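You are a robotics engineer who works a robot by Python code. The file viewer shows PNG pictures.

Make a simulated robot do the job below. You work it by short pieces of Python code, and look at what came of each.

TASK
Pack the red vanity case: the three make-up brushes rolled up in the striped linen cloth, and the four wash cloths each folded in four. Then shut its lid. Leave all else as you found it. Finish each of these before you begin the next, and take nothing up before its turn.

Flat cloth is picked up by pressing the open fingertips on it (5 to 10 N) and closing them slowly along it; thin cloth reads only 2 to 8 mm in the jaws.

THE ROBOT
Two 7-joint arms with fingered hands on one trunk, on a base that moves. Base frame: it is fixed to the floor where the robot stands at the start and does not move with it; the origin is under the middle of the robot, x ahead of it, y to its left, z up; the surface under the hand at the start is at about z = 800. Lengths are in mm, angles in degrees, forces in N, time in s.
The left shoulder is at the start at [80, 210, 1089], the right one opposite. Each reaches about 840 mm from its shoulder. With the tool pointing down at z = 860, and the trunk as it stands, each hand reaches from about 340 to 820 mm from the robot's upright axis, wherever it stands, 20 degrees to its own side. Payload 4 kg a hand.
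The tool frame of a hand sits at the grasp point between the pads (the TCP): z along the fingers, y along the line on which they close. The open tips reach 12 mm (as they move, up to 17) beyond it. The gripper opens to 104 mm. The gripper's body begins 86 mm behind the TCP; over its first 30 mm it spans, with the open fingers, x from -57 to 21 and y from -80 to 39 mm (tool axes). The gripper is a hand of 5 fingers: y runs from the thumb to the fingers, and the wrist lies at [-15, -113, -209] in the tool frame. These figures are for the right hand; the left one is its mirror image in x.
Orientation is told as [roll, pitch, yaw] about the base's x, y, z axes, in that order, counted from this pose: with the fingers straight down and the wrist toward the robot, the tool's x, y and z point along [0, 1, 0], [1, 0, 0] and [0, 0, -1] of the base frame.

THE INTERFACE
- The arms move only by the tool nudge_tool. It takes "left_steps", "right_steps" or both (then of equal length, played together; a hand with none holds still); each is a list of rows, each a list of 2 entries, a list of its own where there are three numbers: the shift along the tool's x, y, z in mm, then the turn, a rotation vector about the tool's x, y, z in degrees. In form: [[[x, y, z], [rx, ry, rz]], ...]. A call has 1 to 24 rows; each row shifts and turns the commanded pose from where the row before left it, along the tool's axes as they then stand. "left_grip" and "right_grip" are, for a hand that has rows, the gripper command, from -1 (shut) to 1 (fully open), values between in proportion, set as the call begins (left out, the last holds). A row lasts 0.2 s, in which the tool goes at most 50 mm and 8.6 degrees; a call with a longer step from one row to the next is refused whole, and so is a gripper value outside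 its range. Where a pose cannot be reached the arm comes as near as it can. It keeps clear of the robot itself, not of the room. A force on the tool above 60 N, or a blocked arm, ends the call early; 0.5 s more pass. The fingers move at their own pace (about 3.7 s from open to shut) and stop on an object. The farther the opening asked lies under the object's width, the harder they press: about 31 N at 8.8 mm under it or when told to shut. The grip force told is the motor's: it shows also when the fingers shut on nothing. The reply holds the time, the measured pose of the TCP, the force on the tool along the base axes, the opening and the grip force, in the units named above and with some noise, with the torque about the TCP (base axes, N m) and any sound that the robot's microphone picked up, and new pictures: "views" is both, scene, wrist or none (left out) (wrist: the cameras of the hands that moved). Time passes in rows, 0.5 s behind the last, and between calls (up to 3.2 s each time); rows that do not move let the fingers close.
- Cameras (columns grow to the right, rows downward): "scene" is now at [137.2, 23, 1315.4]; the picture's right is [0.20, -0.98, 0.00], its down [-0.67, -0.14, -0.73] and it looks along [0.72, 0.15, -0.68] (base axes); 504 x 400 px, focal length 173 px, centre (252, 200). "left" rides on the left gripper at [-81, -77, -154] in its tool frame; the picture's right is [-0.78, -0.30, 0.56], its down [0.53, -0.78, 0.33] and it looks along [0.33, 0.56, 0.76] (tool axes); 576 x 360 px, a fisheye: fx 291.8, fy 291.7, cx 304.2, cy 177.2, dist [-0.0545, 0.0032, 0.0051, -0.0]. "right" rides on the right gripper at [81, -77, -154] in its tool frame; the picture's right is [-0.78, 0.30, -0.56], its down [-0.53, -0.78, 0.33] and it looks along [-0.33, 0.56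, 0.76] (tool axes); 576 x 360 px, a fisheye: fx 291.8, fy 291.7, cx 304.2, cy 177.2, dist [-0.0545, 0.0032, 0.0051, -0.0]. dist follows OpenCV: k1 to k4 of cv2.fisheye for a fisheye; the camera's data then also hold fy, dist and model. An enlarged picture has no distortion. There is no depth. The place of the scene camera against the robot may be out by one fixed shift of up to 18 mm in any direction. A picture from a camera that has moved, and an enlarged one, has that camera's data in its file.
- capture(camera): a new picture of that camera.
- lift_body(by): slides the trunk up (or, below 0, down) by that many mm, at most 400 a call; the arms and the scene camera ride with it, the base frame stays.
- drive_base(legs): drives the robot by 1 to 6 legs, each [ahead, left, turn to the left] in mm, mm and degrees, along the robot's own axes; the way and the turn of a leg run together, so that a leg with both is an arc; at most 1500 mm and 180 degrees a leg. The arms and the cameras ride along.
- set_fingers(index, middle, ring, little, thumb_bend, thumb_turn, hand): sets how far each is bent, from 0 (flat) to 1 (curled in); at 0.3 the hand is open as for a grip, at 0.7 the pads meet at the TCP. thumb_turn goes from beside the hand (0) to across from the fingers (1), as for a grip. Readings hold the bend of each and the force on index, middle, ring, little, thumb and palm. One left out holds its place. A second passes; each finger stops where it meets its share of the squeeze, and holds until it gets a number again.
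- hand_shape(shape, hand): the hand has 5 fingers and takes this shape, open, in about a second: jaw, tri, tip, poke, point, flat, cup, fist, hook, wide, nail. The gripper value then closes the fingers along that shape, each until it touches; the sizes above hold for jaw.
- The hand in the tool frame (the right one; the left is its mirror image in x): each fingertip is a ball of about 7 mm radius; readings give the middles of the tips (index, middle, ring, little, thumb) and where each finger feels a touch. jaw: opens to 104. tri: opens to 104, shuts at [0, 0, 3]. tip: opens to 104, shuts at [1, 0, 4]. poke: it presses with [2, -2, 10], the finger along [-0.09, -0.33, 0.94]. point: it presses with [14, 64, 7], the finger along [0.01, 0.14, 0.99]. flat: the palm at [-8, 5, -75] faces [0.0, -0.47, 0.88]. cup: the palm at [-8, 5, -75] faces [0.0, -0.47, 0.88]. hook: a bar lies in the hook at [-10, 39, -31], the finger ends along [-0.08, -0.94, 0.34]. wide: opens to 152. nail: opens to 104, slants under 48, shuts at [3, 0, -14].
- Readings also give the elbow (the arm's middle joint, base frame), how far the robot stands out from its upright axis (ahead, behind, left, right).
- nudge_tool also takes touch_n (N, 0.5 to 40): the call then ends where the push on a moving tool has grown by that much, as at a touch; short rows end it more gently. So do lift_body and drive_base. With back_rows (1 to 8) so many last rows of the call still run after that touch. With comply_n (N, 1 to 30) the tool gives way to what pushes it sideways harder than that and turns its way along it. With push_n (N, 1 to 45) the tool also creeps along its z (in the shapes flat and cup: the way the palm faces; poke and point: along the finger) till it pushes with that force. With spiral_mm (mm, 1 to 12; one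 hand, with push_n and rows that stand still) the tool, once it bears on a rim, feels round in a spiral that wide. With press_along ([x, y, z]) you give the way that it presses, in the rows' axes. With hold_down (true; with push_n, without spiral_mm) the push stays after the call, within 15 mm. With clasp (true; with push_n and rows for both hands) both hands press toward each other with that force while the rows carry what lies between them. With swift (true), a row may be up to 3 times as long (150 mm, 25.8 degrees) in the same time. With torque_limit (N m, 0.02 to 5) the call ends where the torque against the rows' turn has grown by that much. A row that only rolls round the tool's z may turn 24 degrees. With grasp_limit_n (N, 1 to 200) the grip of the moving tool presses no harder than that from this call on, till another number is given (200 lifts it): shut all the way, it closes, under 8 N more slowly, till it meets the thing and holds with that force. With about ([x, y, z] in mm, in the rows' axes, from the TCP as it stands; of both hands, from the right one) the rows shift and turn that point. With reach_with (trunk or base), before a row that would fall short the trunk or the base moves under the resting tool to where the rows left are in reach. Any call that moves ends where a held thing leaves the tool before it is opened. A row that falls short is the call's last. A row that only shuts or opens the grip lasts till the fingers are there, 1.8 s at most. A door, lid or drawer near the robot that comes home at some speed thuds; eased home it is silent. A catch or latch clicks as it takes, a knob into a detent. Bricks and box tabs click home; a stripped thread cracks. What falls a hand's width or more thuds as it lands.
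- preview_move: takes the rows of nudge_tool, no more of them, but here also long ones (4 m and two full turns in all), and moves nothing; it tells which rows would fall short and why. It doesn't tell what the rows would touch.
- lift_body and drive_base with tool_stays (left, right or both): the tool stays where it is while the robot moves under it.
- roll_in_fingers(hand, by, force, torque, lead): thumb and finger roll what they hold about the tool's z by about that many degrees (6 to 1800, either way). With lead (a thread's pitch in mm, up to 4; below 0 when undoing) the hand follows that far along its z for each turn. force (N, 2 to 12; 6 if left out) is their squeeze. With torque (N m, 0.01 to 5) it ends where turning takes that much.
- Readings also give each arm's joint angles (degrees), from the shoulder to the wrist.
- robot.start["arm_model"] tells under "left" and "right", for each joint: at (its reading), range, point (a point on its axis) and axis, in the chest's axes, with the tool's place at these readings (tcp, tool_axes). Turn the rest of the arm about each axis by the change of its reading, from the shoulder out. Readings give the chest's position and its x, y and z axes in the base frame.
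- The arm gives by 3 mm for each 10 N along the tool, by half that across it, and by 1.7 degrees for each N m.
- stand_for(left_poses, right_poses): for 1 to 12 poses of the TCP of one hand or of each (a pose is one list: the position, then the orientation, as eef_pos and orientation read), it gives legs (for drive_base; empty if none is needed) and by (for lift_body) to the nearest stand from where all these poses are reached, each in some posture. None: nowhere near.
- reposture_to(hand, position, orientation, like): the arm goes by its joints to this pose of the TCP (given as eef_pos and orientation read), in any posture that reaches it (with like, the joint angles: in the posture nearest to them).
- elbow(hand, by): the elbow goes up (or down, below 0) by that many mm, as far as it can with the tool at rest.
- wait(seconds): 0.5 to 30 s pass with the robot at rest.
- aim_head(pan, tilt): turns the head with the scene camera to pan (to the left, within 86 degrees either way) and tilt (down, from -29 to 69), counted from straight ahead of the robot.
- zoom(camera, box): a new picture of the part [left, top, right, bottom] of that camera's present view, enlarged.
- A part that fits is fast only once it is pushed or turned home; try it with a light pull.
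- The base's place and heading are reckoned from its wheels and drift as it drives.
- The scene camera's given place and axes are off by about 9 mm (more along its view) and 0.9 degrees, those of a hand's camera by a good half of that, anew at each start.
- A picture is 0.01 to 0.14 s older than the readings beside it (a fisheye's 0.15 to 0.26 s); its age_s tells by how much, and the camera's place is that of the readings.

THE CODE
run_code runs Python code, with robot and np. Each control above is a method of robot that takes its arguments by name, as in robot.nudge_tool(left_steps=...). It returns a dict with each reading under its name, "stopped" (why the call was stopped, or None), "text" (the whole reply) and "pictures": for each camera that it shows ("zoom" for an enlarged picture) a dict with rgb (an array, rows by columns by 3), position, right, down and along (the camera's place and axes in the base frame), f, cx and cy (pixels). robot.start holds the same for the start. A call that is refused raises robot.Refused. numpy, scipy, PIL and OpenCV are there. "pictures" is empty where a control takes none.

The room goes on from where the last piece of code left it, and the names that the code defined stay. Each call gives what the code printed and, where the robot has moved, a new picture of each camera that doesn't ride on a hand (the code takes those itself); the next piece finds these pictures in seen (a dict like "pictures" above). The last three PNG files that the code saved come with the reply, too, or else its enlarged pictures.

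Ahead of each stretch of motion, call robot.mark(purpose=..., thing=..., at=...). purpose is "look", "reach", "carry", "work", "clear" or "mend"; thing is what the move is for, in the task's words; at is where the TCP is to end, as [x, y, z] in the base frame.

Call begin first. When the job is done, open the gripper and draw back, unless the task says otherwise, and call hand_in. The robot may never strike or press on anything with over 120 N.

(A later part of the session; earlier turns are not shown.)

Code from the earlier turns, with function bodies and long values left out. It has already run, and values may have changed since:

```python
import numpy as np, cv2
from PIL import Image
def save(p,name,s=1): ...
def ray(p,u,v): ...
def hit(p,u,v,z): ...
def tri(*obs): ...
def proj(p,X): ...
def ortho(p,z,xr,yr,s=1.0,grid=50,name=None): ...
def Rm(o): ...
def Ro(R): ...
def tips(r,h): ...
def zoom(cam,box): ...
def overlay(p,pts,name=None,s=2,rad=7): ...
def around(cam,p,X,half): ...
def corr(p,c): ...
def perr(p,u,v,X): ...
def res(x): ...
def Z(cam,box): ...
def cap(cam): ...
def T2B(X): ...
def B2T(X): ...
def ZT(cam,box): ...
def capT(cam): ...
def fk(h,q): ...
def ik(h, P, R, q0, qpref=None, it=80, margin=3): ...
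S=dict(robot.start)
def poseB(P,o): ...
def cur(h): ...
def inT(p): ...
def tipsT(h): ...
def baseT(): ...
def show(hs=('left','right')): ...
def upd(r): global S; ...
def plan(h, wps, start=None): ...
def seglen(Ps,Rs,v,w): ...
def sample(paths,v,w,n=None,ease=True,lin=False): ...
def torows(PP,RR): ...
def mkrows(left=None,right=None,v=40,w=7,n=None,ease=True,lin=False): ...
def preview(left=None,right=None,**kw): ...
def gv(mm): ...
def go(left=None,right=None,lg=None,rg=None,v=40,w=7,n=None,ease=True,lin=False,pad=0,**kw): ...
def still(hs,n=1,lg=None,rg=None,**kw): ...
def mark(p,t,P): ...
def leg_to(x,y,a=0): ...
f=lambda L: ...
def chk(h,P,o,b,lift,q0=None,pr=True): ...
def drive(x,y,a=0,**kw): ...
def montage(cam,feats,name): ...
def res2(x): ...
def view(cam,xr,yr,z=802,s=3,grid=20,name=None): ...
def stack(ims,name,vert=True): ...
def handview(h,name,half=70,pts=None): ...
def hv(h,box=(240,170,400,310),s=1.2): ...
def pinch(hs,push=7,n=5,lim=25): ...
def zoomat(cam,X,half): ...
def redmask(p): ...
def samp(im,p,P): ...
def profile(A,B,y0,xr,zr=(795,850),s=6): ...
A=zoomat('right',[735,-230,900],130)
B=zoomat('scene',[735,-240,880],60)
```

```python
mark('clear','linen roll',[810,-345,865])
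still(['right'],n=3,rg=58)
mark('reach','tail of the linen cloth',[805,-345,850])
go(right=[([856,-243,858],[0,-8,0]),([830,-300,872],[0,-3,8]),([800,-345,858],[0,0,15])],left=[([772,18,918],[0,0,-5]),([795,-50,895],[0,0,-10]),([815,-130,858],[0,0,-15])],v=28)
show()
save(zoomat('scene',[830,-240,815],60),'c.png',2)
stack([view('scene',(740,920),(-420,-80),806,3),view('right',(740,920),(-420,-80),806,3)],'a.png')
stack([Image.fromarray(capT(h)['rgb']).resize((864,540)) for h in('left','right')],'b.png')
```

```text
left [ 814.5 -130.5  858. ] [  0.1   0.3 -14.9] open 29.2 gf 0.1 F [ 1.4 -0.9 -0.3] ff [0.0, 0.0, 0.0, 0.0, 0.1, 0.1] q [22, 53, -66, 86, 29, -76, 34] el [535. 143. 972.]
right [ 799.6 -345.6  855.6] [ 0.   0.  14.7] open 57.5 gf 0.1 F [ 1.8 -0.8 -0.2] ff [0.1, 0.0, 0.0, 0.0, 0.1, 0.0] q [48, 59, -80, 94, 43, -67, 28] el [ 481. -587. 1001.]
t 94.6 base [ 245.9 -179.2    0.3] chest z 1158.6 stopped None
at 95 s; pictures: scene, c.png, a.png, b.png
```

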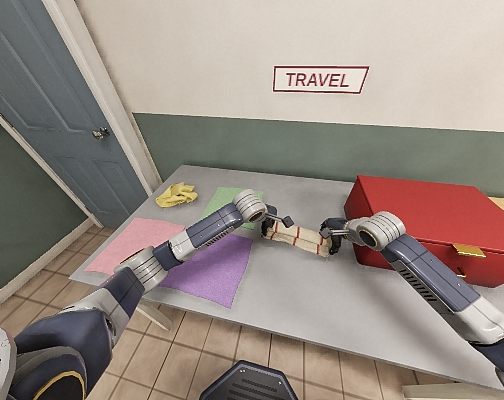

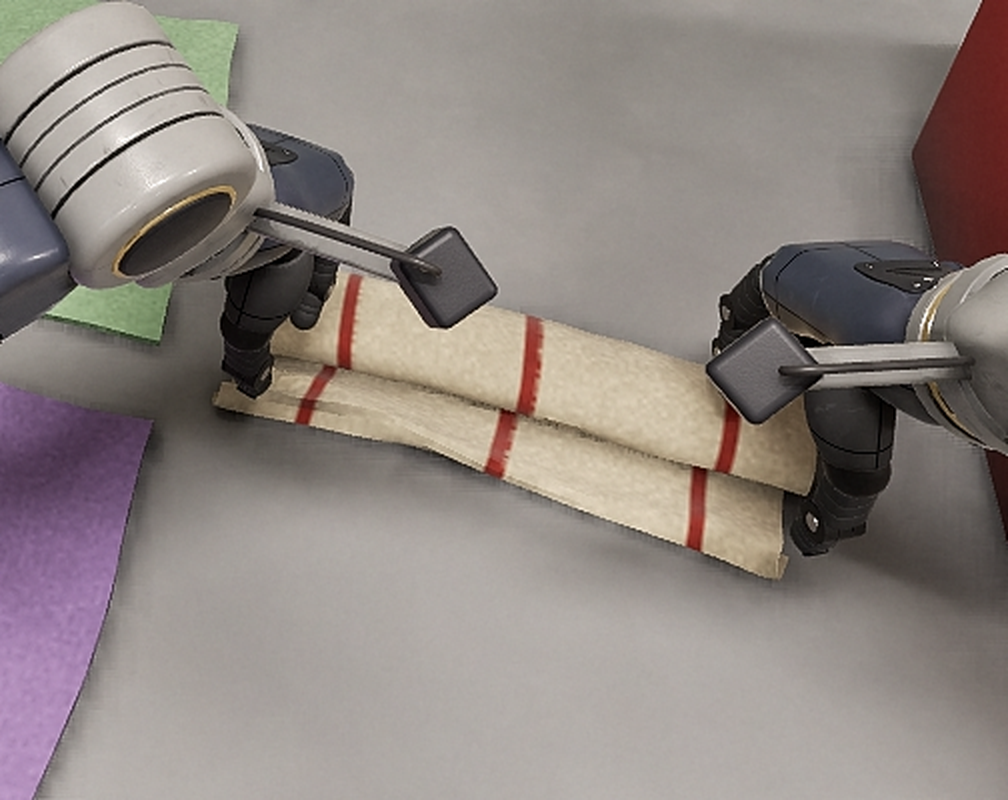

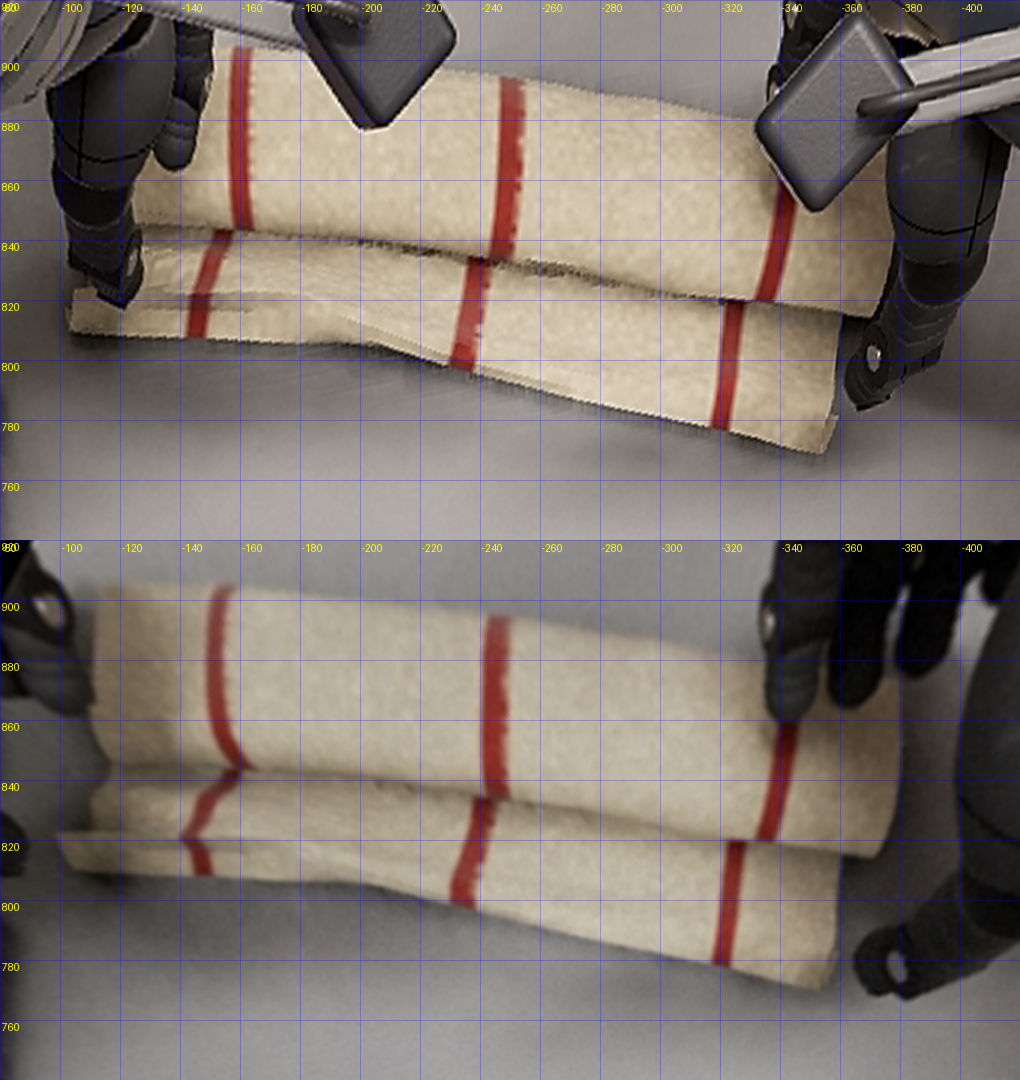

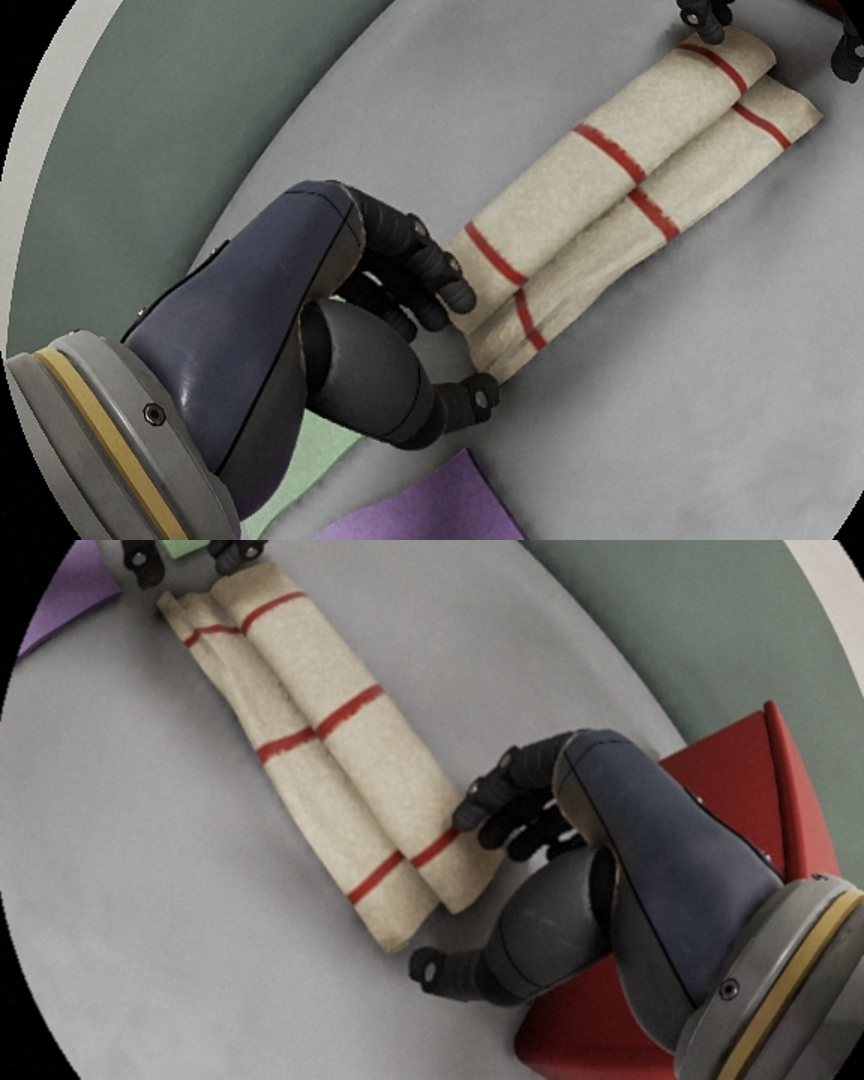

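```python
mark('reach','linen roll, to roll it with flat fingers',[835,-228,830])
go(left=[([805,-100,885],[0,0,-12]),([765,25,925],[0,0,-5])],right=[([803,-330,878],[0,-4,10]),([815,-232,890],[0,-20,-7])],v=32)
upd(robot.hand_shape(shape='flat',hand='right')); show(['right']); print(S['right_fingertips'],S['right_bend']); print(tipsT('right').round())
save(capT('left'),'a.png',1.8); save(capT('right'),'b.png',1.8); save(zoomat('scene',[830,-240,850],70),'c.png',2)
```

```text
right [ 814.8 -230.9  890.5] [  0.1 -19.7  -6.8] open 95.9 gf 0.0 F [-0.2  0.2  1.7] ff [0.1, 0.0, 0.0, 0.0, 0.0, 0.0] q [23, 54, -81, 97, 0, -83, 72] el [ 539. -496.  979.]
t 97.5 base [ 245.9 -179.2    0.3] chest z 1159.1 stopped None
[[11.3, 92.0, -20.1], [-10.4, 98.6, -11.8], [-31.9, 93.9, -20.5], [-54.4, 72.9, -32.2], [45.7, 52.7, -45.2]] [0.03, 0.05, 0.04, 0.05, 0.72, 0.23]
[[ 895. -229.  940.]
 [ 902. -252.  935.]
 [ 892. -272.  941.]
 [ 866. -292.  945.]
 [ 854. -190.  951.]]
at 97 s; pictures: scene, a.png, b.png, c.png
```

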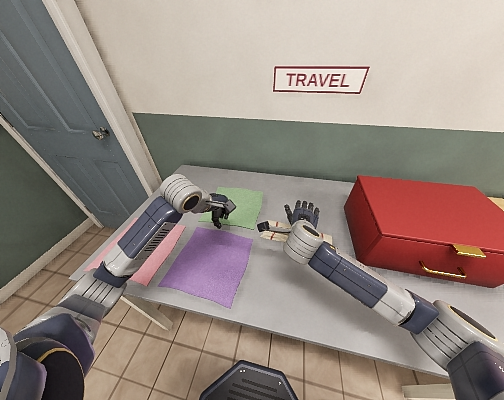

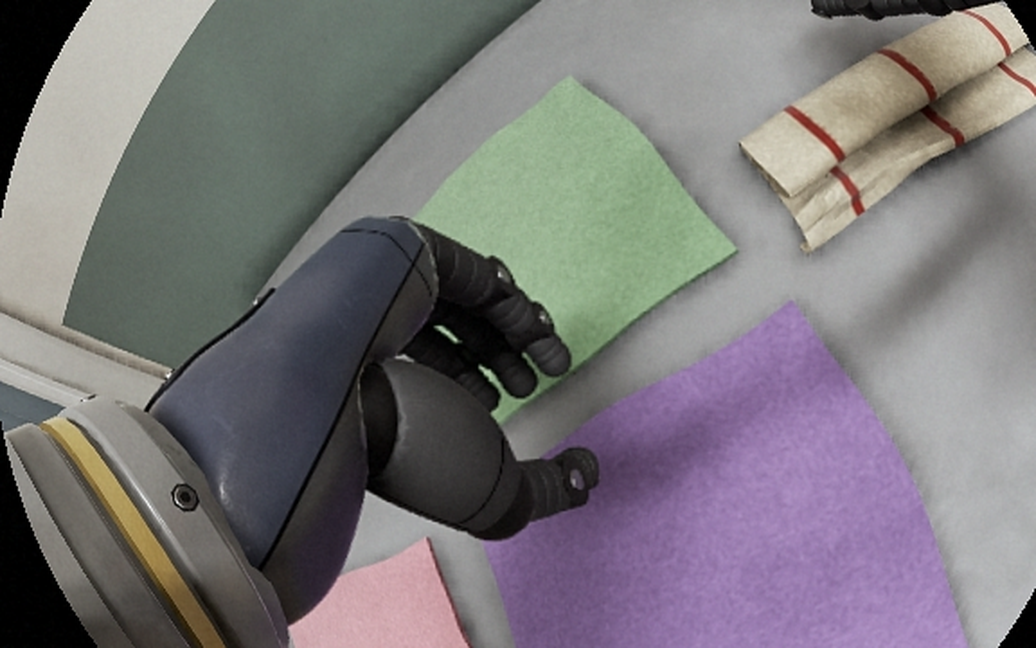

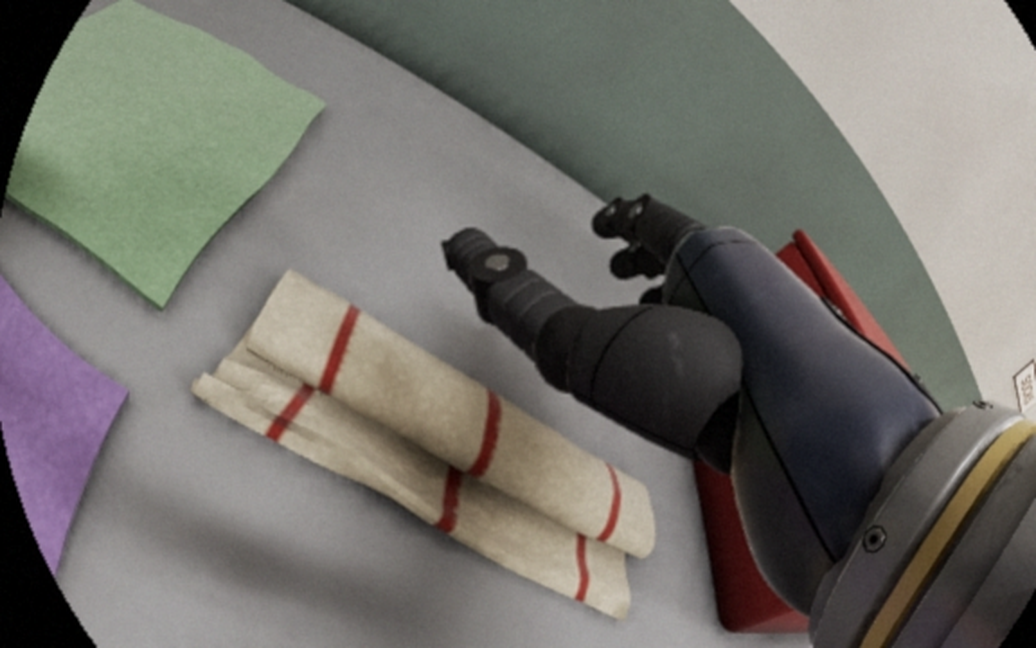

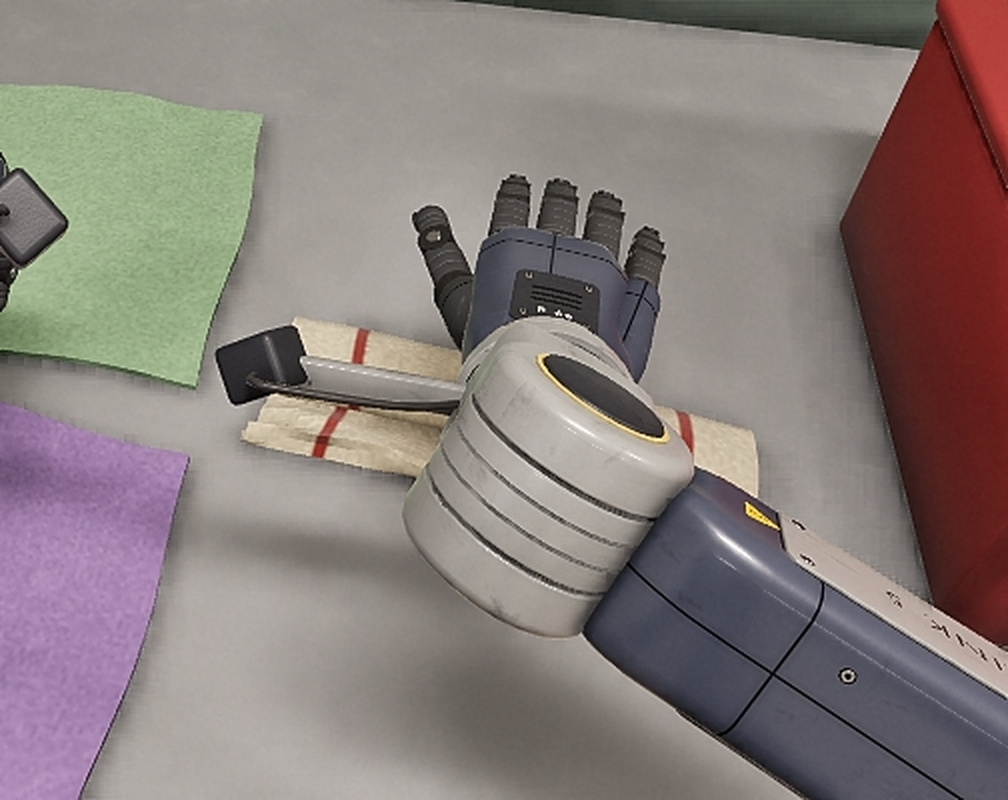

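```python
oF=[0,-22,-7]; RF=Rm(oF)
def Ff(s): return np.array([-10.4,98.6,-11.8])-s*np.array([0,.758,.652])+7.5*np.array([0,-.652,.758])
P=np.array([879,-245,820])-RF@Ff(45); print(P, P+RF@[81,-77,-154], P+RF@[-15,-113,-209], P+RF@[45.7,52.7,-45.2])
chk('right',P,oF,baseT(),70); P2=np.array([831,-239,820])-RF@Ff(-3); chk('right',P2,oF,baseT(),70)
mark('reach','linen roll, to roll it with flat fingers',P)
go(right=[(P+[-5,0,50],oF),(P+[0,0,10],oF)],v=30)
go(right=[(P+[0,0,-2],oF)],n=4,ease=False,touch_n=5); show(['right']); print(tipsT('right').round())
save(zoomat('left',[860,-220,815],70),'a.png',1.6); save(capT('right'),'b.png',1.8)
```

```text
[ 838.6 -229.6  764.8] [ 720.4 -133.4  878.7] [ 655.1 -222.1  916.3] [ 875.9 -188.1  826.5]
r [ 839. -230.  765.] [  0 -22  -7] OK [ 22  43 -88  78 -16 -65  83] el [ 507. -484.  939.] wr [ 652. -222.  916.]
r [ 745. -218.  780.] [  0 -22  -7] OK [  29   41 -103   96  -19  -81   89] el [ 492. -504.  937.] wr [ 558. -211.  932.]
right [ 838.3 -229.1  763.3] [  0.1 -22.1  -7.4] open 0.0 gf 0.2 F [-0.4  0.2  1.1] ff [0.0, 0.0, 0.1, 0.0, 0.0, 0.0] q [22, 44, -89, 78, -15, -66, 85] el [ 513. -481.  944.]
t 100.4 base [ 245.9 -179.2    0.3] chest z 1158.6 stopped None
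[[ 917. -228.  816.]
 [ 927. -252.  821.]
 [ 914. -272.  822.]
 [ 886. -292.  824.]
 [ 879. -193.  827.]]
at 101 s; pictures: scene, a.png, b.png
```

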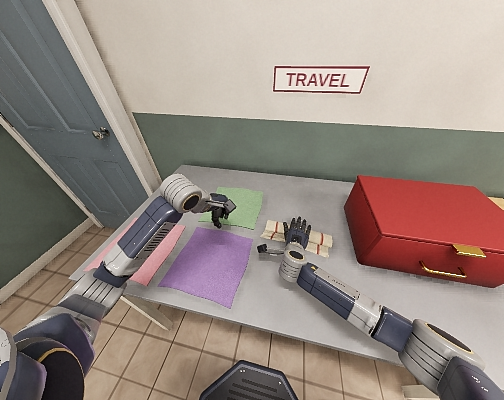

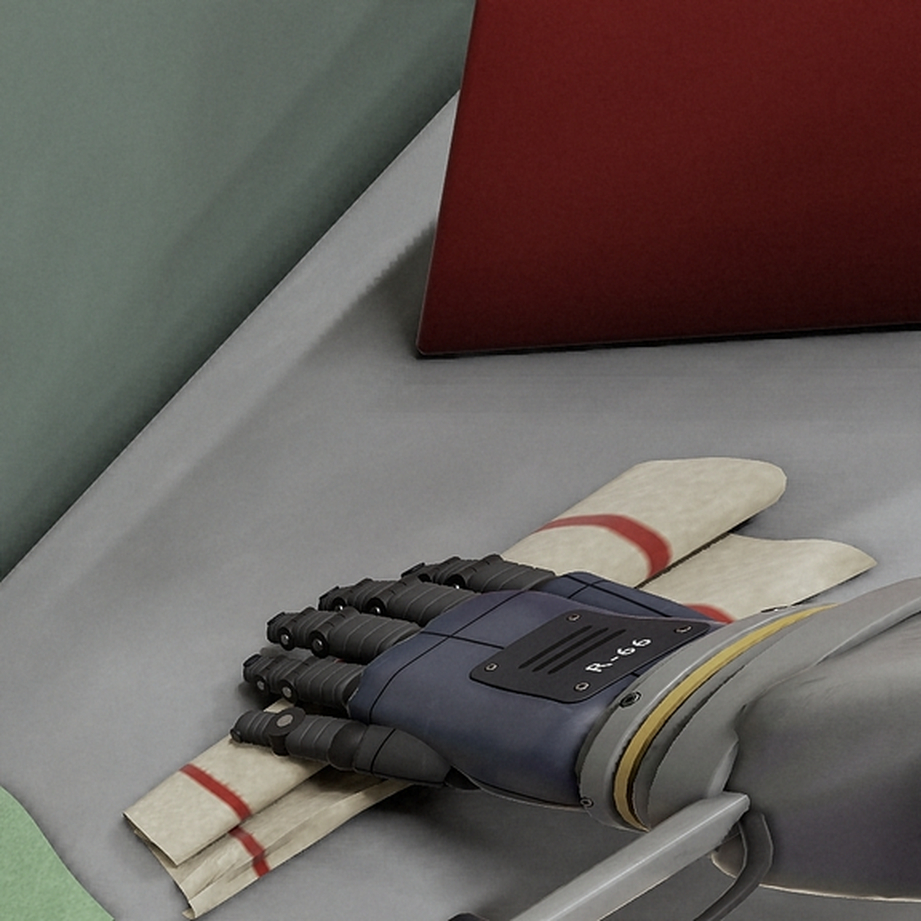

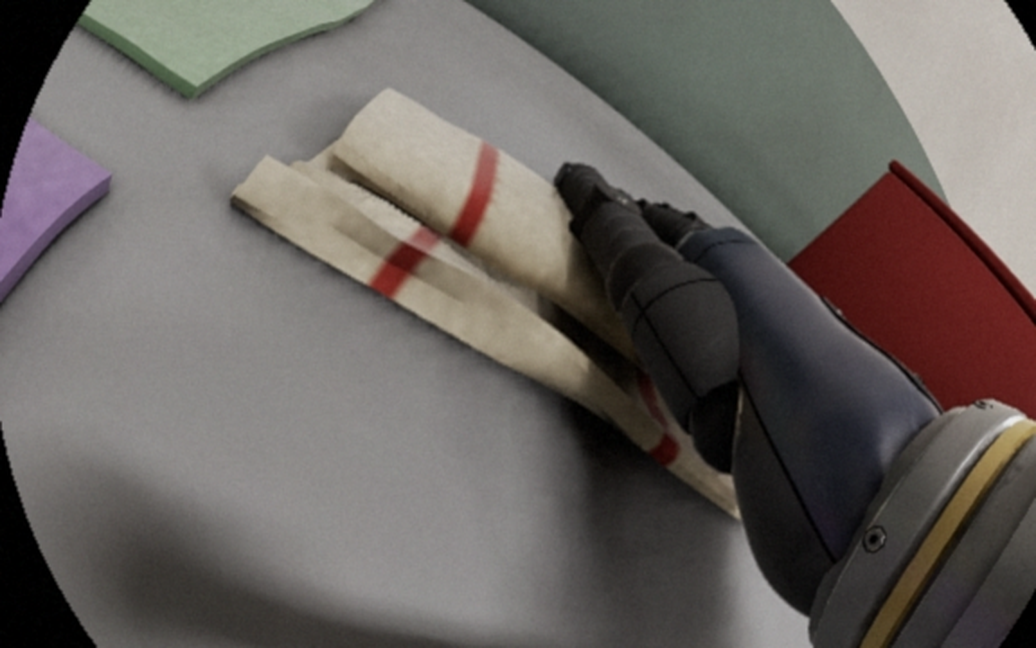

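```python
print(S['right_fingertips'])
mark('work','linen roll: roll it over its tail',[745,-218,772])
go(right=[([792,-223.5,766],oF)],v=7); show(['right']); print(tipsT('right').round())
save(zoomat('left',[840,-220,815],70),'a.png',1.6); save(capT('right'),'b.png',1.8); view('scene',(740,920),(-420,-80),806,3,name='c.png')
```

```text
[[11.0, 92.4, -19.8], [-11.1, 105.9, -19.0], [-32.7, 97.3, -24.4], [-56.0, 74.4, -35.6], [41.1, 56.8, -46.1]]
right [ 791.7 -223.8  766.1] [  0. -22.  -7.] open 0.0 gf 0.1 F [ 0.8  1.3 -0.2] ff [0.0, 0.0, 0.0, 0.0, 0.1, 0.2] q [27, 40, -94, 87, -19, -72, 85] el [ 490. -489.  931.]
t 102.6 base [ 245.9 -179.2    0.3] chest z 1159.0 stopped None
[[ 872. -222.  825.]
 [ 881. -246.  823.]
 [ 868. -266.  825.]
 [ 840. -286.  827.]
 [ 832. -187.  830.]]
at 103 s; pictures: scene, a.png, b.png, c.png
```

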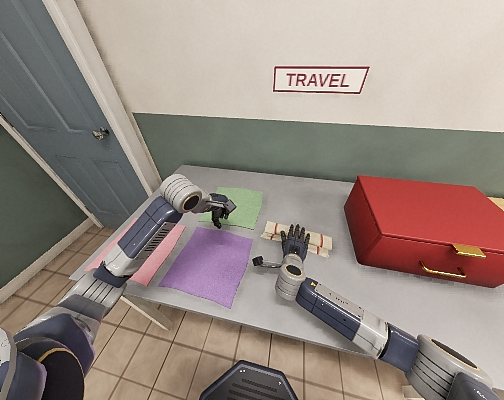

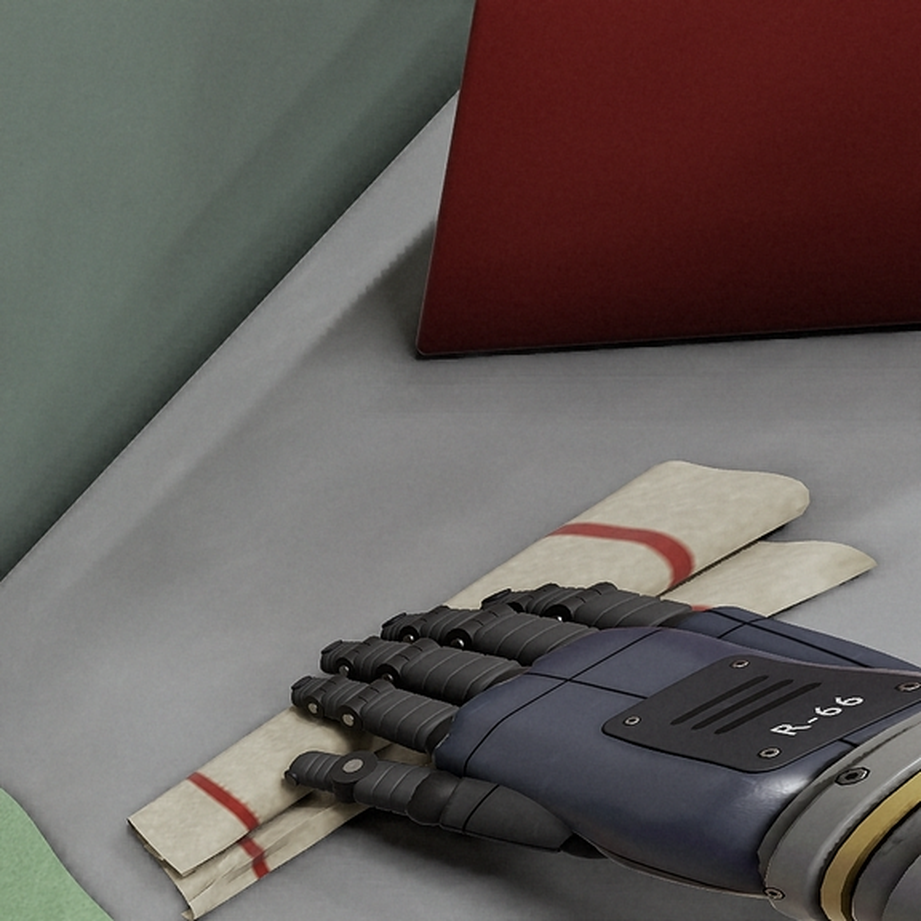

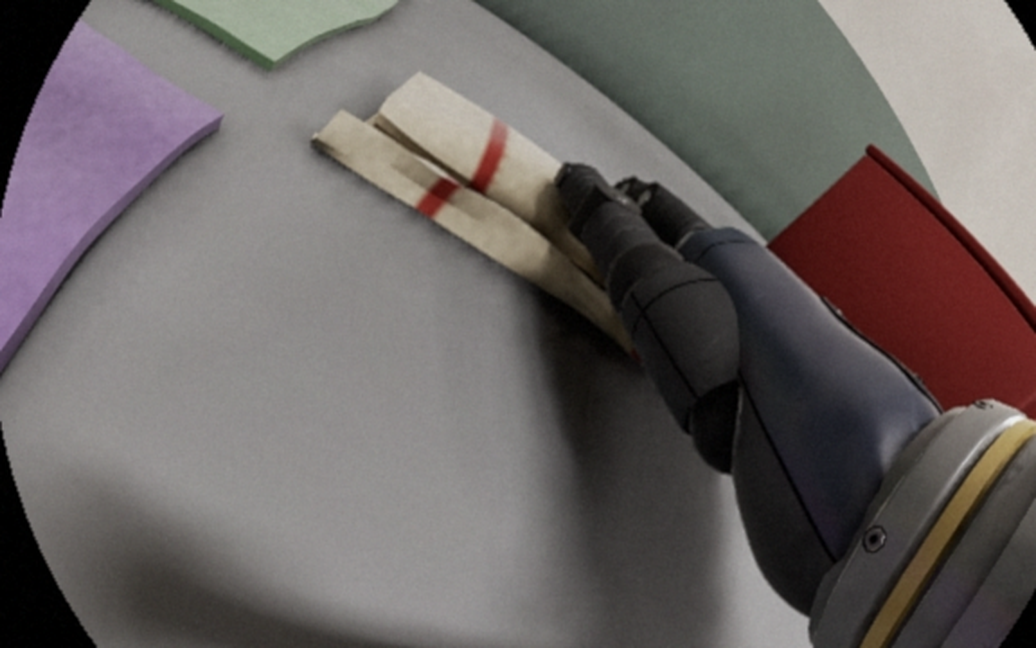

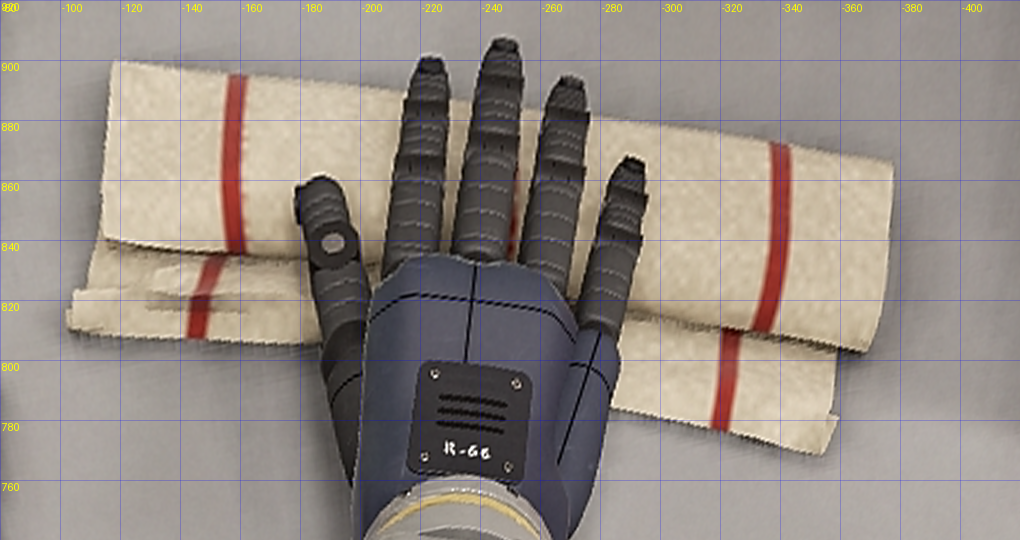

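```python
go(right=[([790,-223.5,757],oF)],n=2,ease=False,pad=1); show(['right']); print(tipsT('right').round(),S['right_fingertips'])
go(right=[([752,-219,757],oF)],v=7); show(['right']); print(tipsT('right').round())
save(zoomat('left',[830,-220,815],70),'a.png',1.6); save(capT('right'),'b.png',1.8); view('scene',(740,920),(-420,-80),806,3,name='c.png')
```

```text
right [ 791.2 -223.7  759.8] [ -0.1 -22.7  -6.9] open 0.0 gf 0.0 F [0.8 0.5 8.1] ff [0.0, 0.0, 0.1, 0.0, 0.1, 0.0] q [27, 39, -95, 86, -21, -71, 86] el [ 487. -488.  928.]
t 103.9 base [ 245.9 -179.2    0.3] chest z 1159.1 stopped None
[[ 872. -222.  822.]
 [ 879. -246.  820.]
 [ 868. -266.  822.]
 [ 839. -286.  821.]
 [ 830. -187.  824.]] [[11.5, 98.0, -26.8], [-11.2, 106.3, -20.8], [-33.3, 98.7, -25.9], [-56.0, 74.4, -35.6], [41.1, 56.8, -46.1]]
right [ 753.2 -219.1  760.6] [ -0.1 -22.8  -6.9] open 0.0 gf 0.1 F [2.9 1.3 9.8] ff [0.0, 0.1, 0.1, 0.0, 0.1, 0.0] q [31, 36, -100, 92, -25, -76, 87] el [ 470. -491.  918.]
t 105.9 base [ 245.9 -179.2    0.3] chest z 1159.1 stopped None
[[ 834. -217.  822.]
 [ 842. -240.  822.]
 [ 828. -260.  821.]
 [ 801. -281.  822.]
 [ 792. -182.  825.]]
at 106 s; pictures: scene, a.png, b.png, c.png
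```

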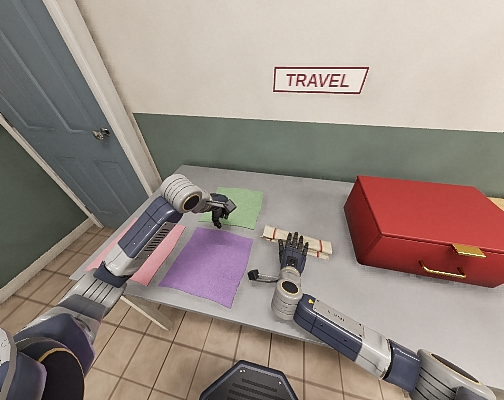

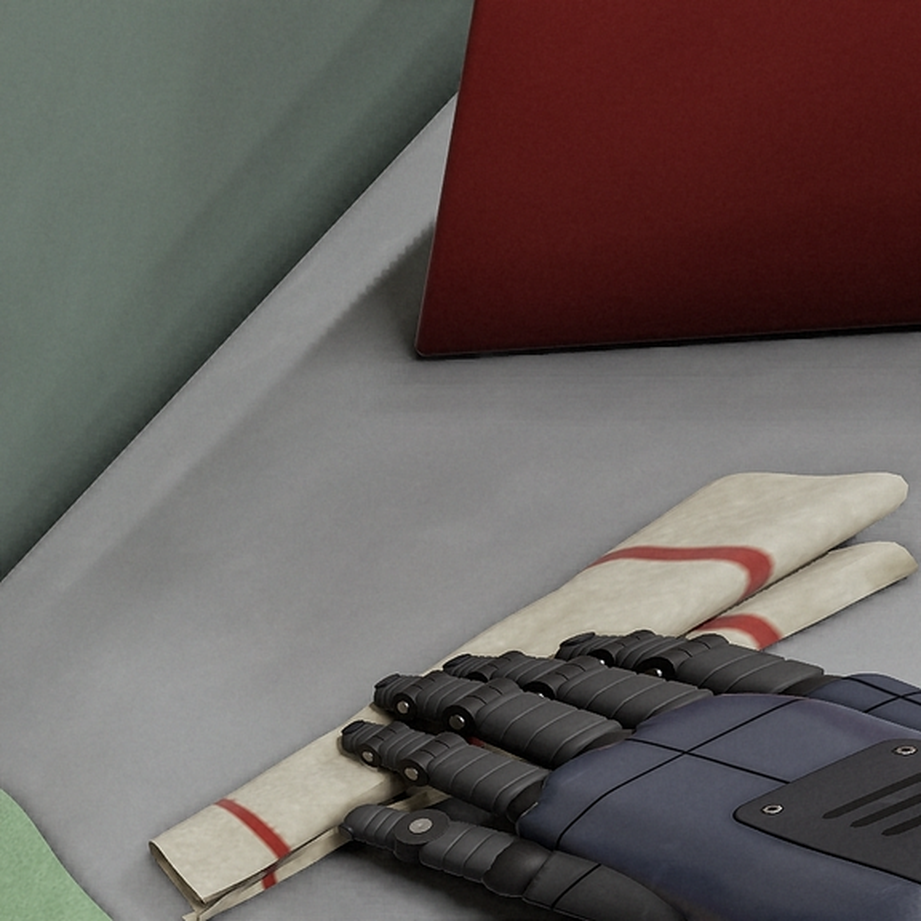

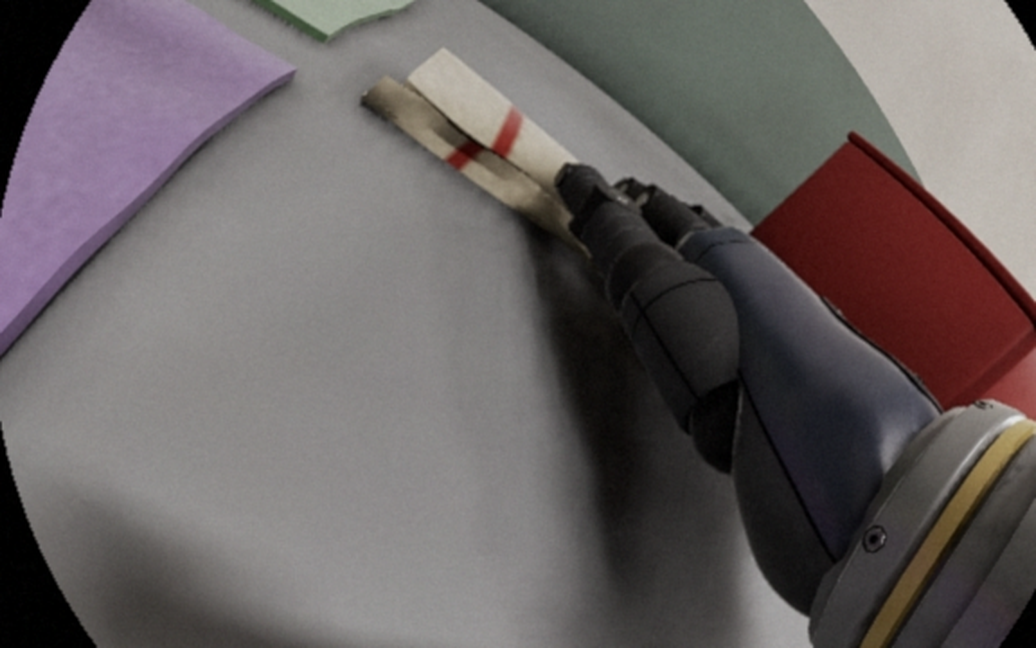

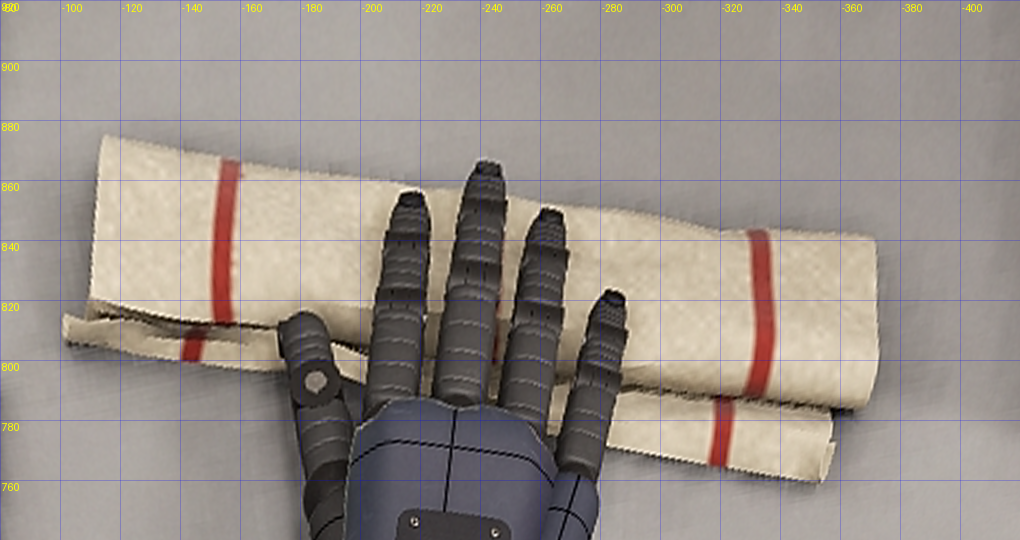

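```python
upd(robot.nudge_tool(right_steps=[[(RF.T@np.array([-7,0.8,0.7 if i<2 else 0])).tolist(),[0,0,0]] for i in range(6)])); show(['right']); print(tipsT('right').round())
save(zoomat('left',[810,-220,815],70),'a.png',1.6); save(capT('right'),'b.png',1.8); view('scene',(720,900),(-420,-80),806,3,name='c.png')
```

```text
right [ 710.8 -214.5  763.4] [ -0.1 -23.1  -7. ] open 95.9 gf 0.1 F [-0.4  1.1 10.8] ff [0.0, 0.0, 0.1, 0.1, 0.0, 0.1] q [34, 33, -108, 97, -29, -81, 88] el [ 454. -494.  911.]
t 107.8 base [ 245.9 -179.2    0.3] chest z 1159.2 stopped None
[[ 790. -212.  822.]
 [ 799. -235.  823.]
 [ 786. -256.  823.]
 [ 758. -277.  825.]
 [ 750. -178.  828.]]
at 110 s; pictures: scene, a.png, b.png, c.png
```

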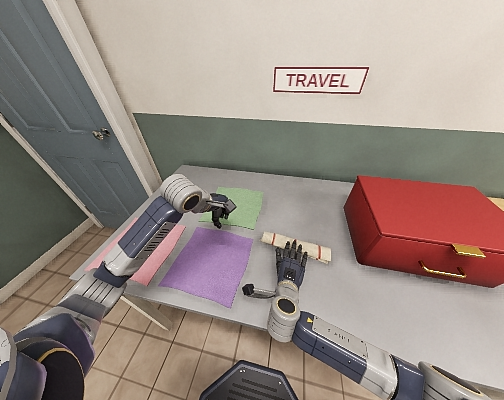

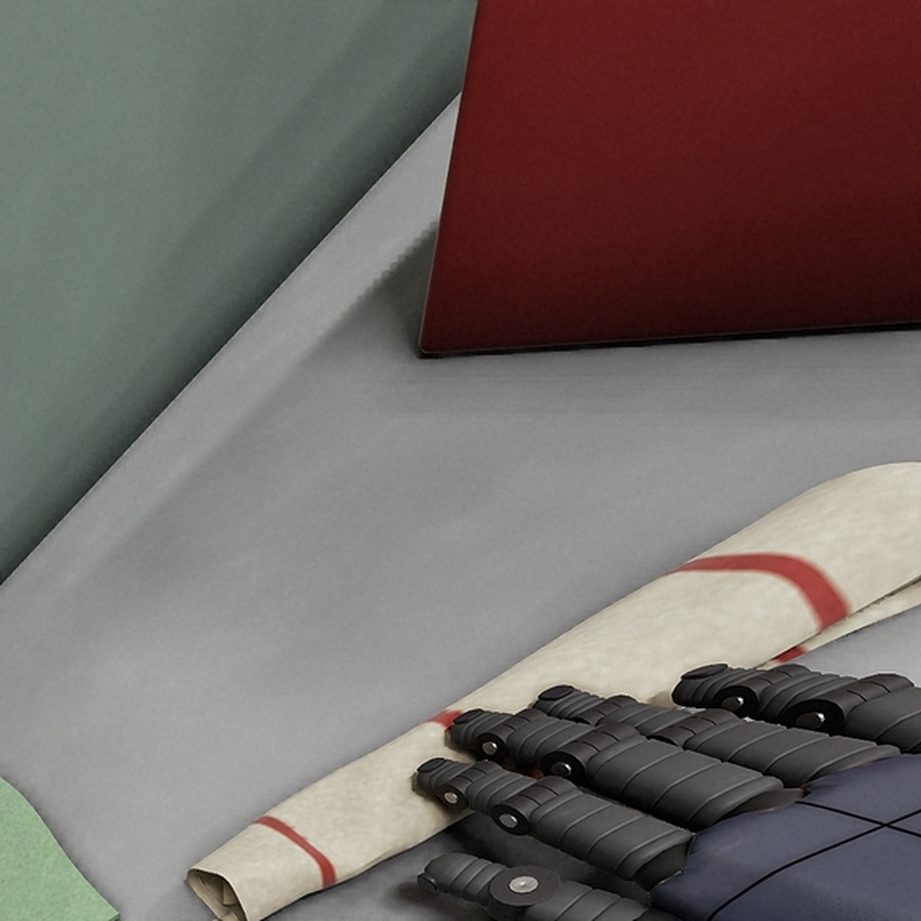

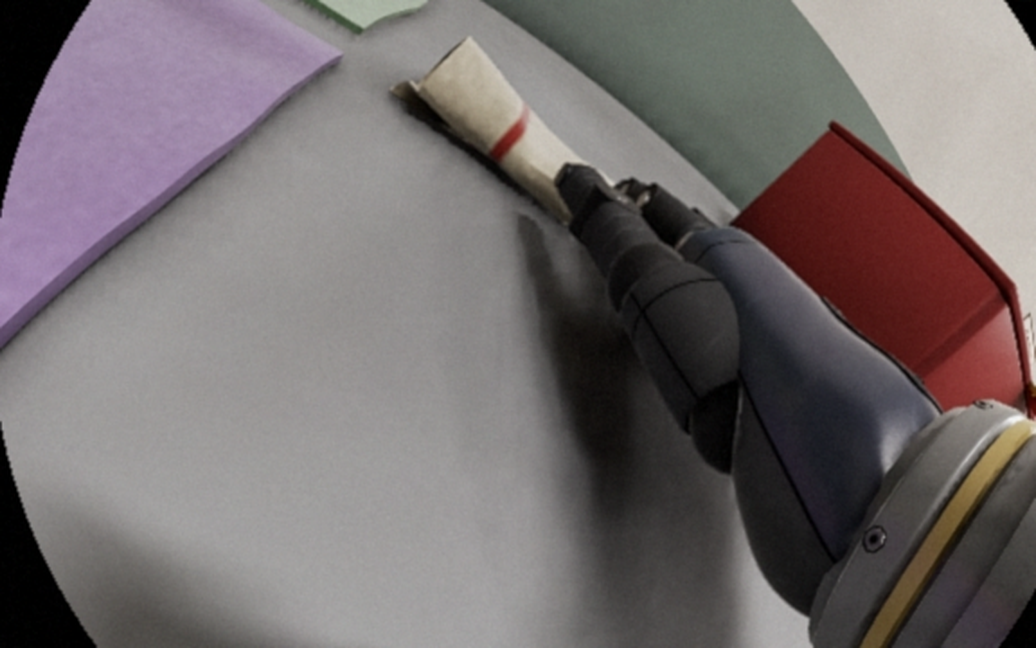

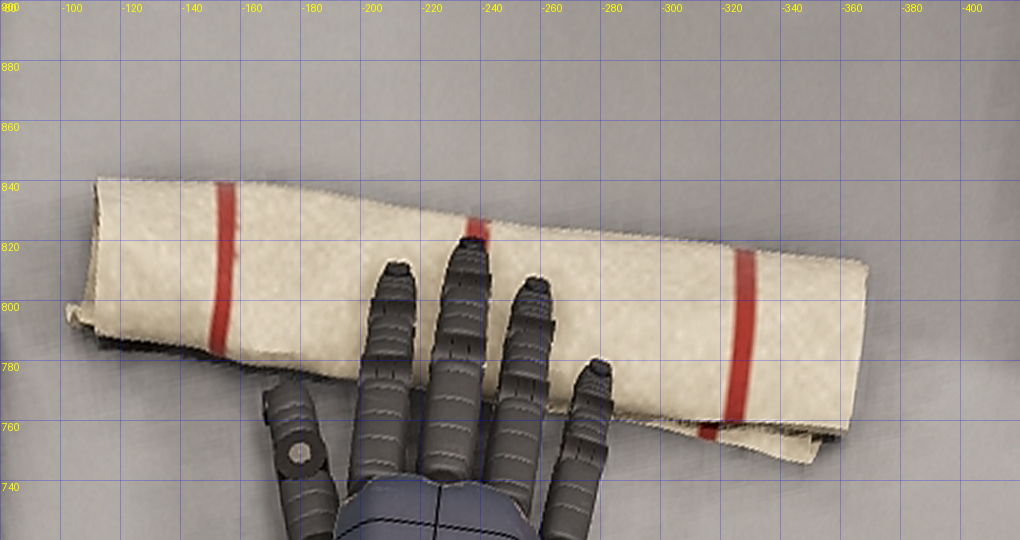

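```python
st_=[[(RF.T@np.array([-6.3,0.7,0.5])).tolist(),[0,0,0]] for i in range(4)]+[[(RF.T@np.array(d)).tolist(),[0,0,0]] for d in ([-3,0,8],[-2,-2,20],[0,-8,35],[0,-12,40],[0,-12,25])]
upd(robot.nudge_tool(right_steps=st_)); show(['right'])
save(zoomat('left',[790,-190,815],60),'a.png',1.6); save(zoomat('right',[790,-240,815],150),'b.png',1.8); view('right',(700,880),(-420,-80),808,3,name='c.png')
```

```text
right [ 680.8 -245.9  887.7] [  0.  -21.1  -6.9] open 0.0 gf 0.0 F [-0.1  1.   1. ] ff [0.0, 0.0, 0.1, 0.1, 0.0, 0.1] q [36, 38, -98, 122, -19, -98, 71] el [ 466. -509.  924.]
t 112.7 base [ 245.9 -179.2    0.3] chest z 1158.7 stopped None
at 113 s; pictures: scene, a.png, b.png, c.png
```

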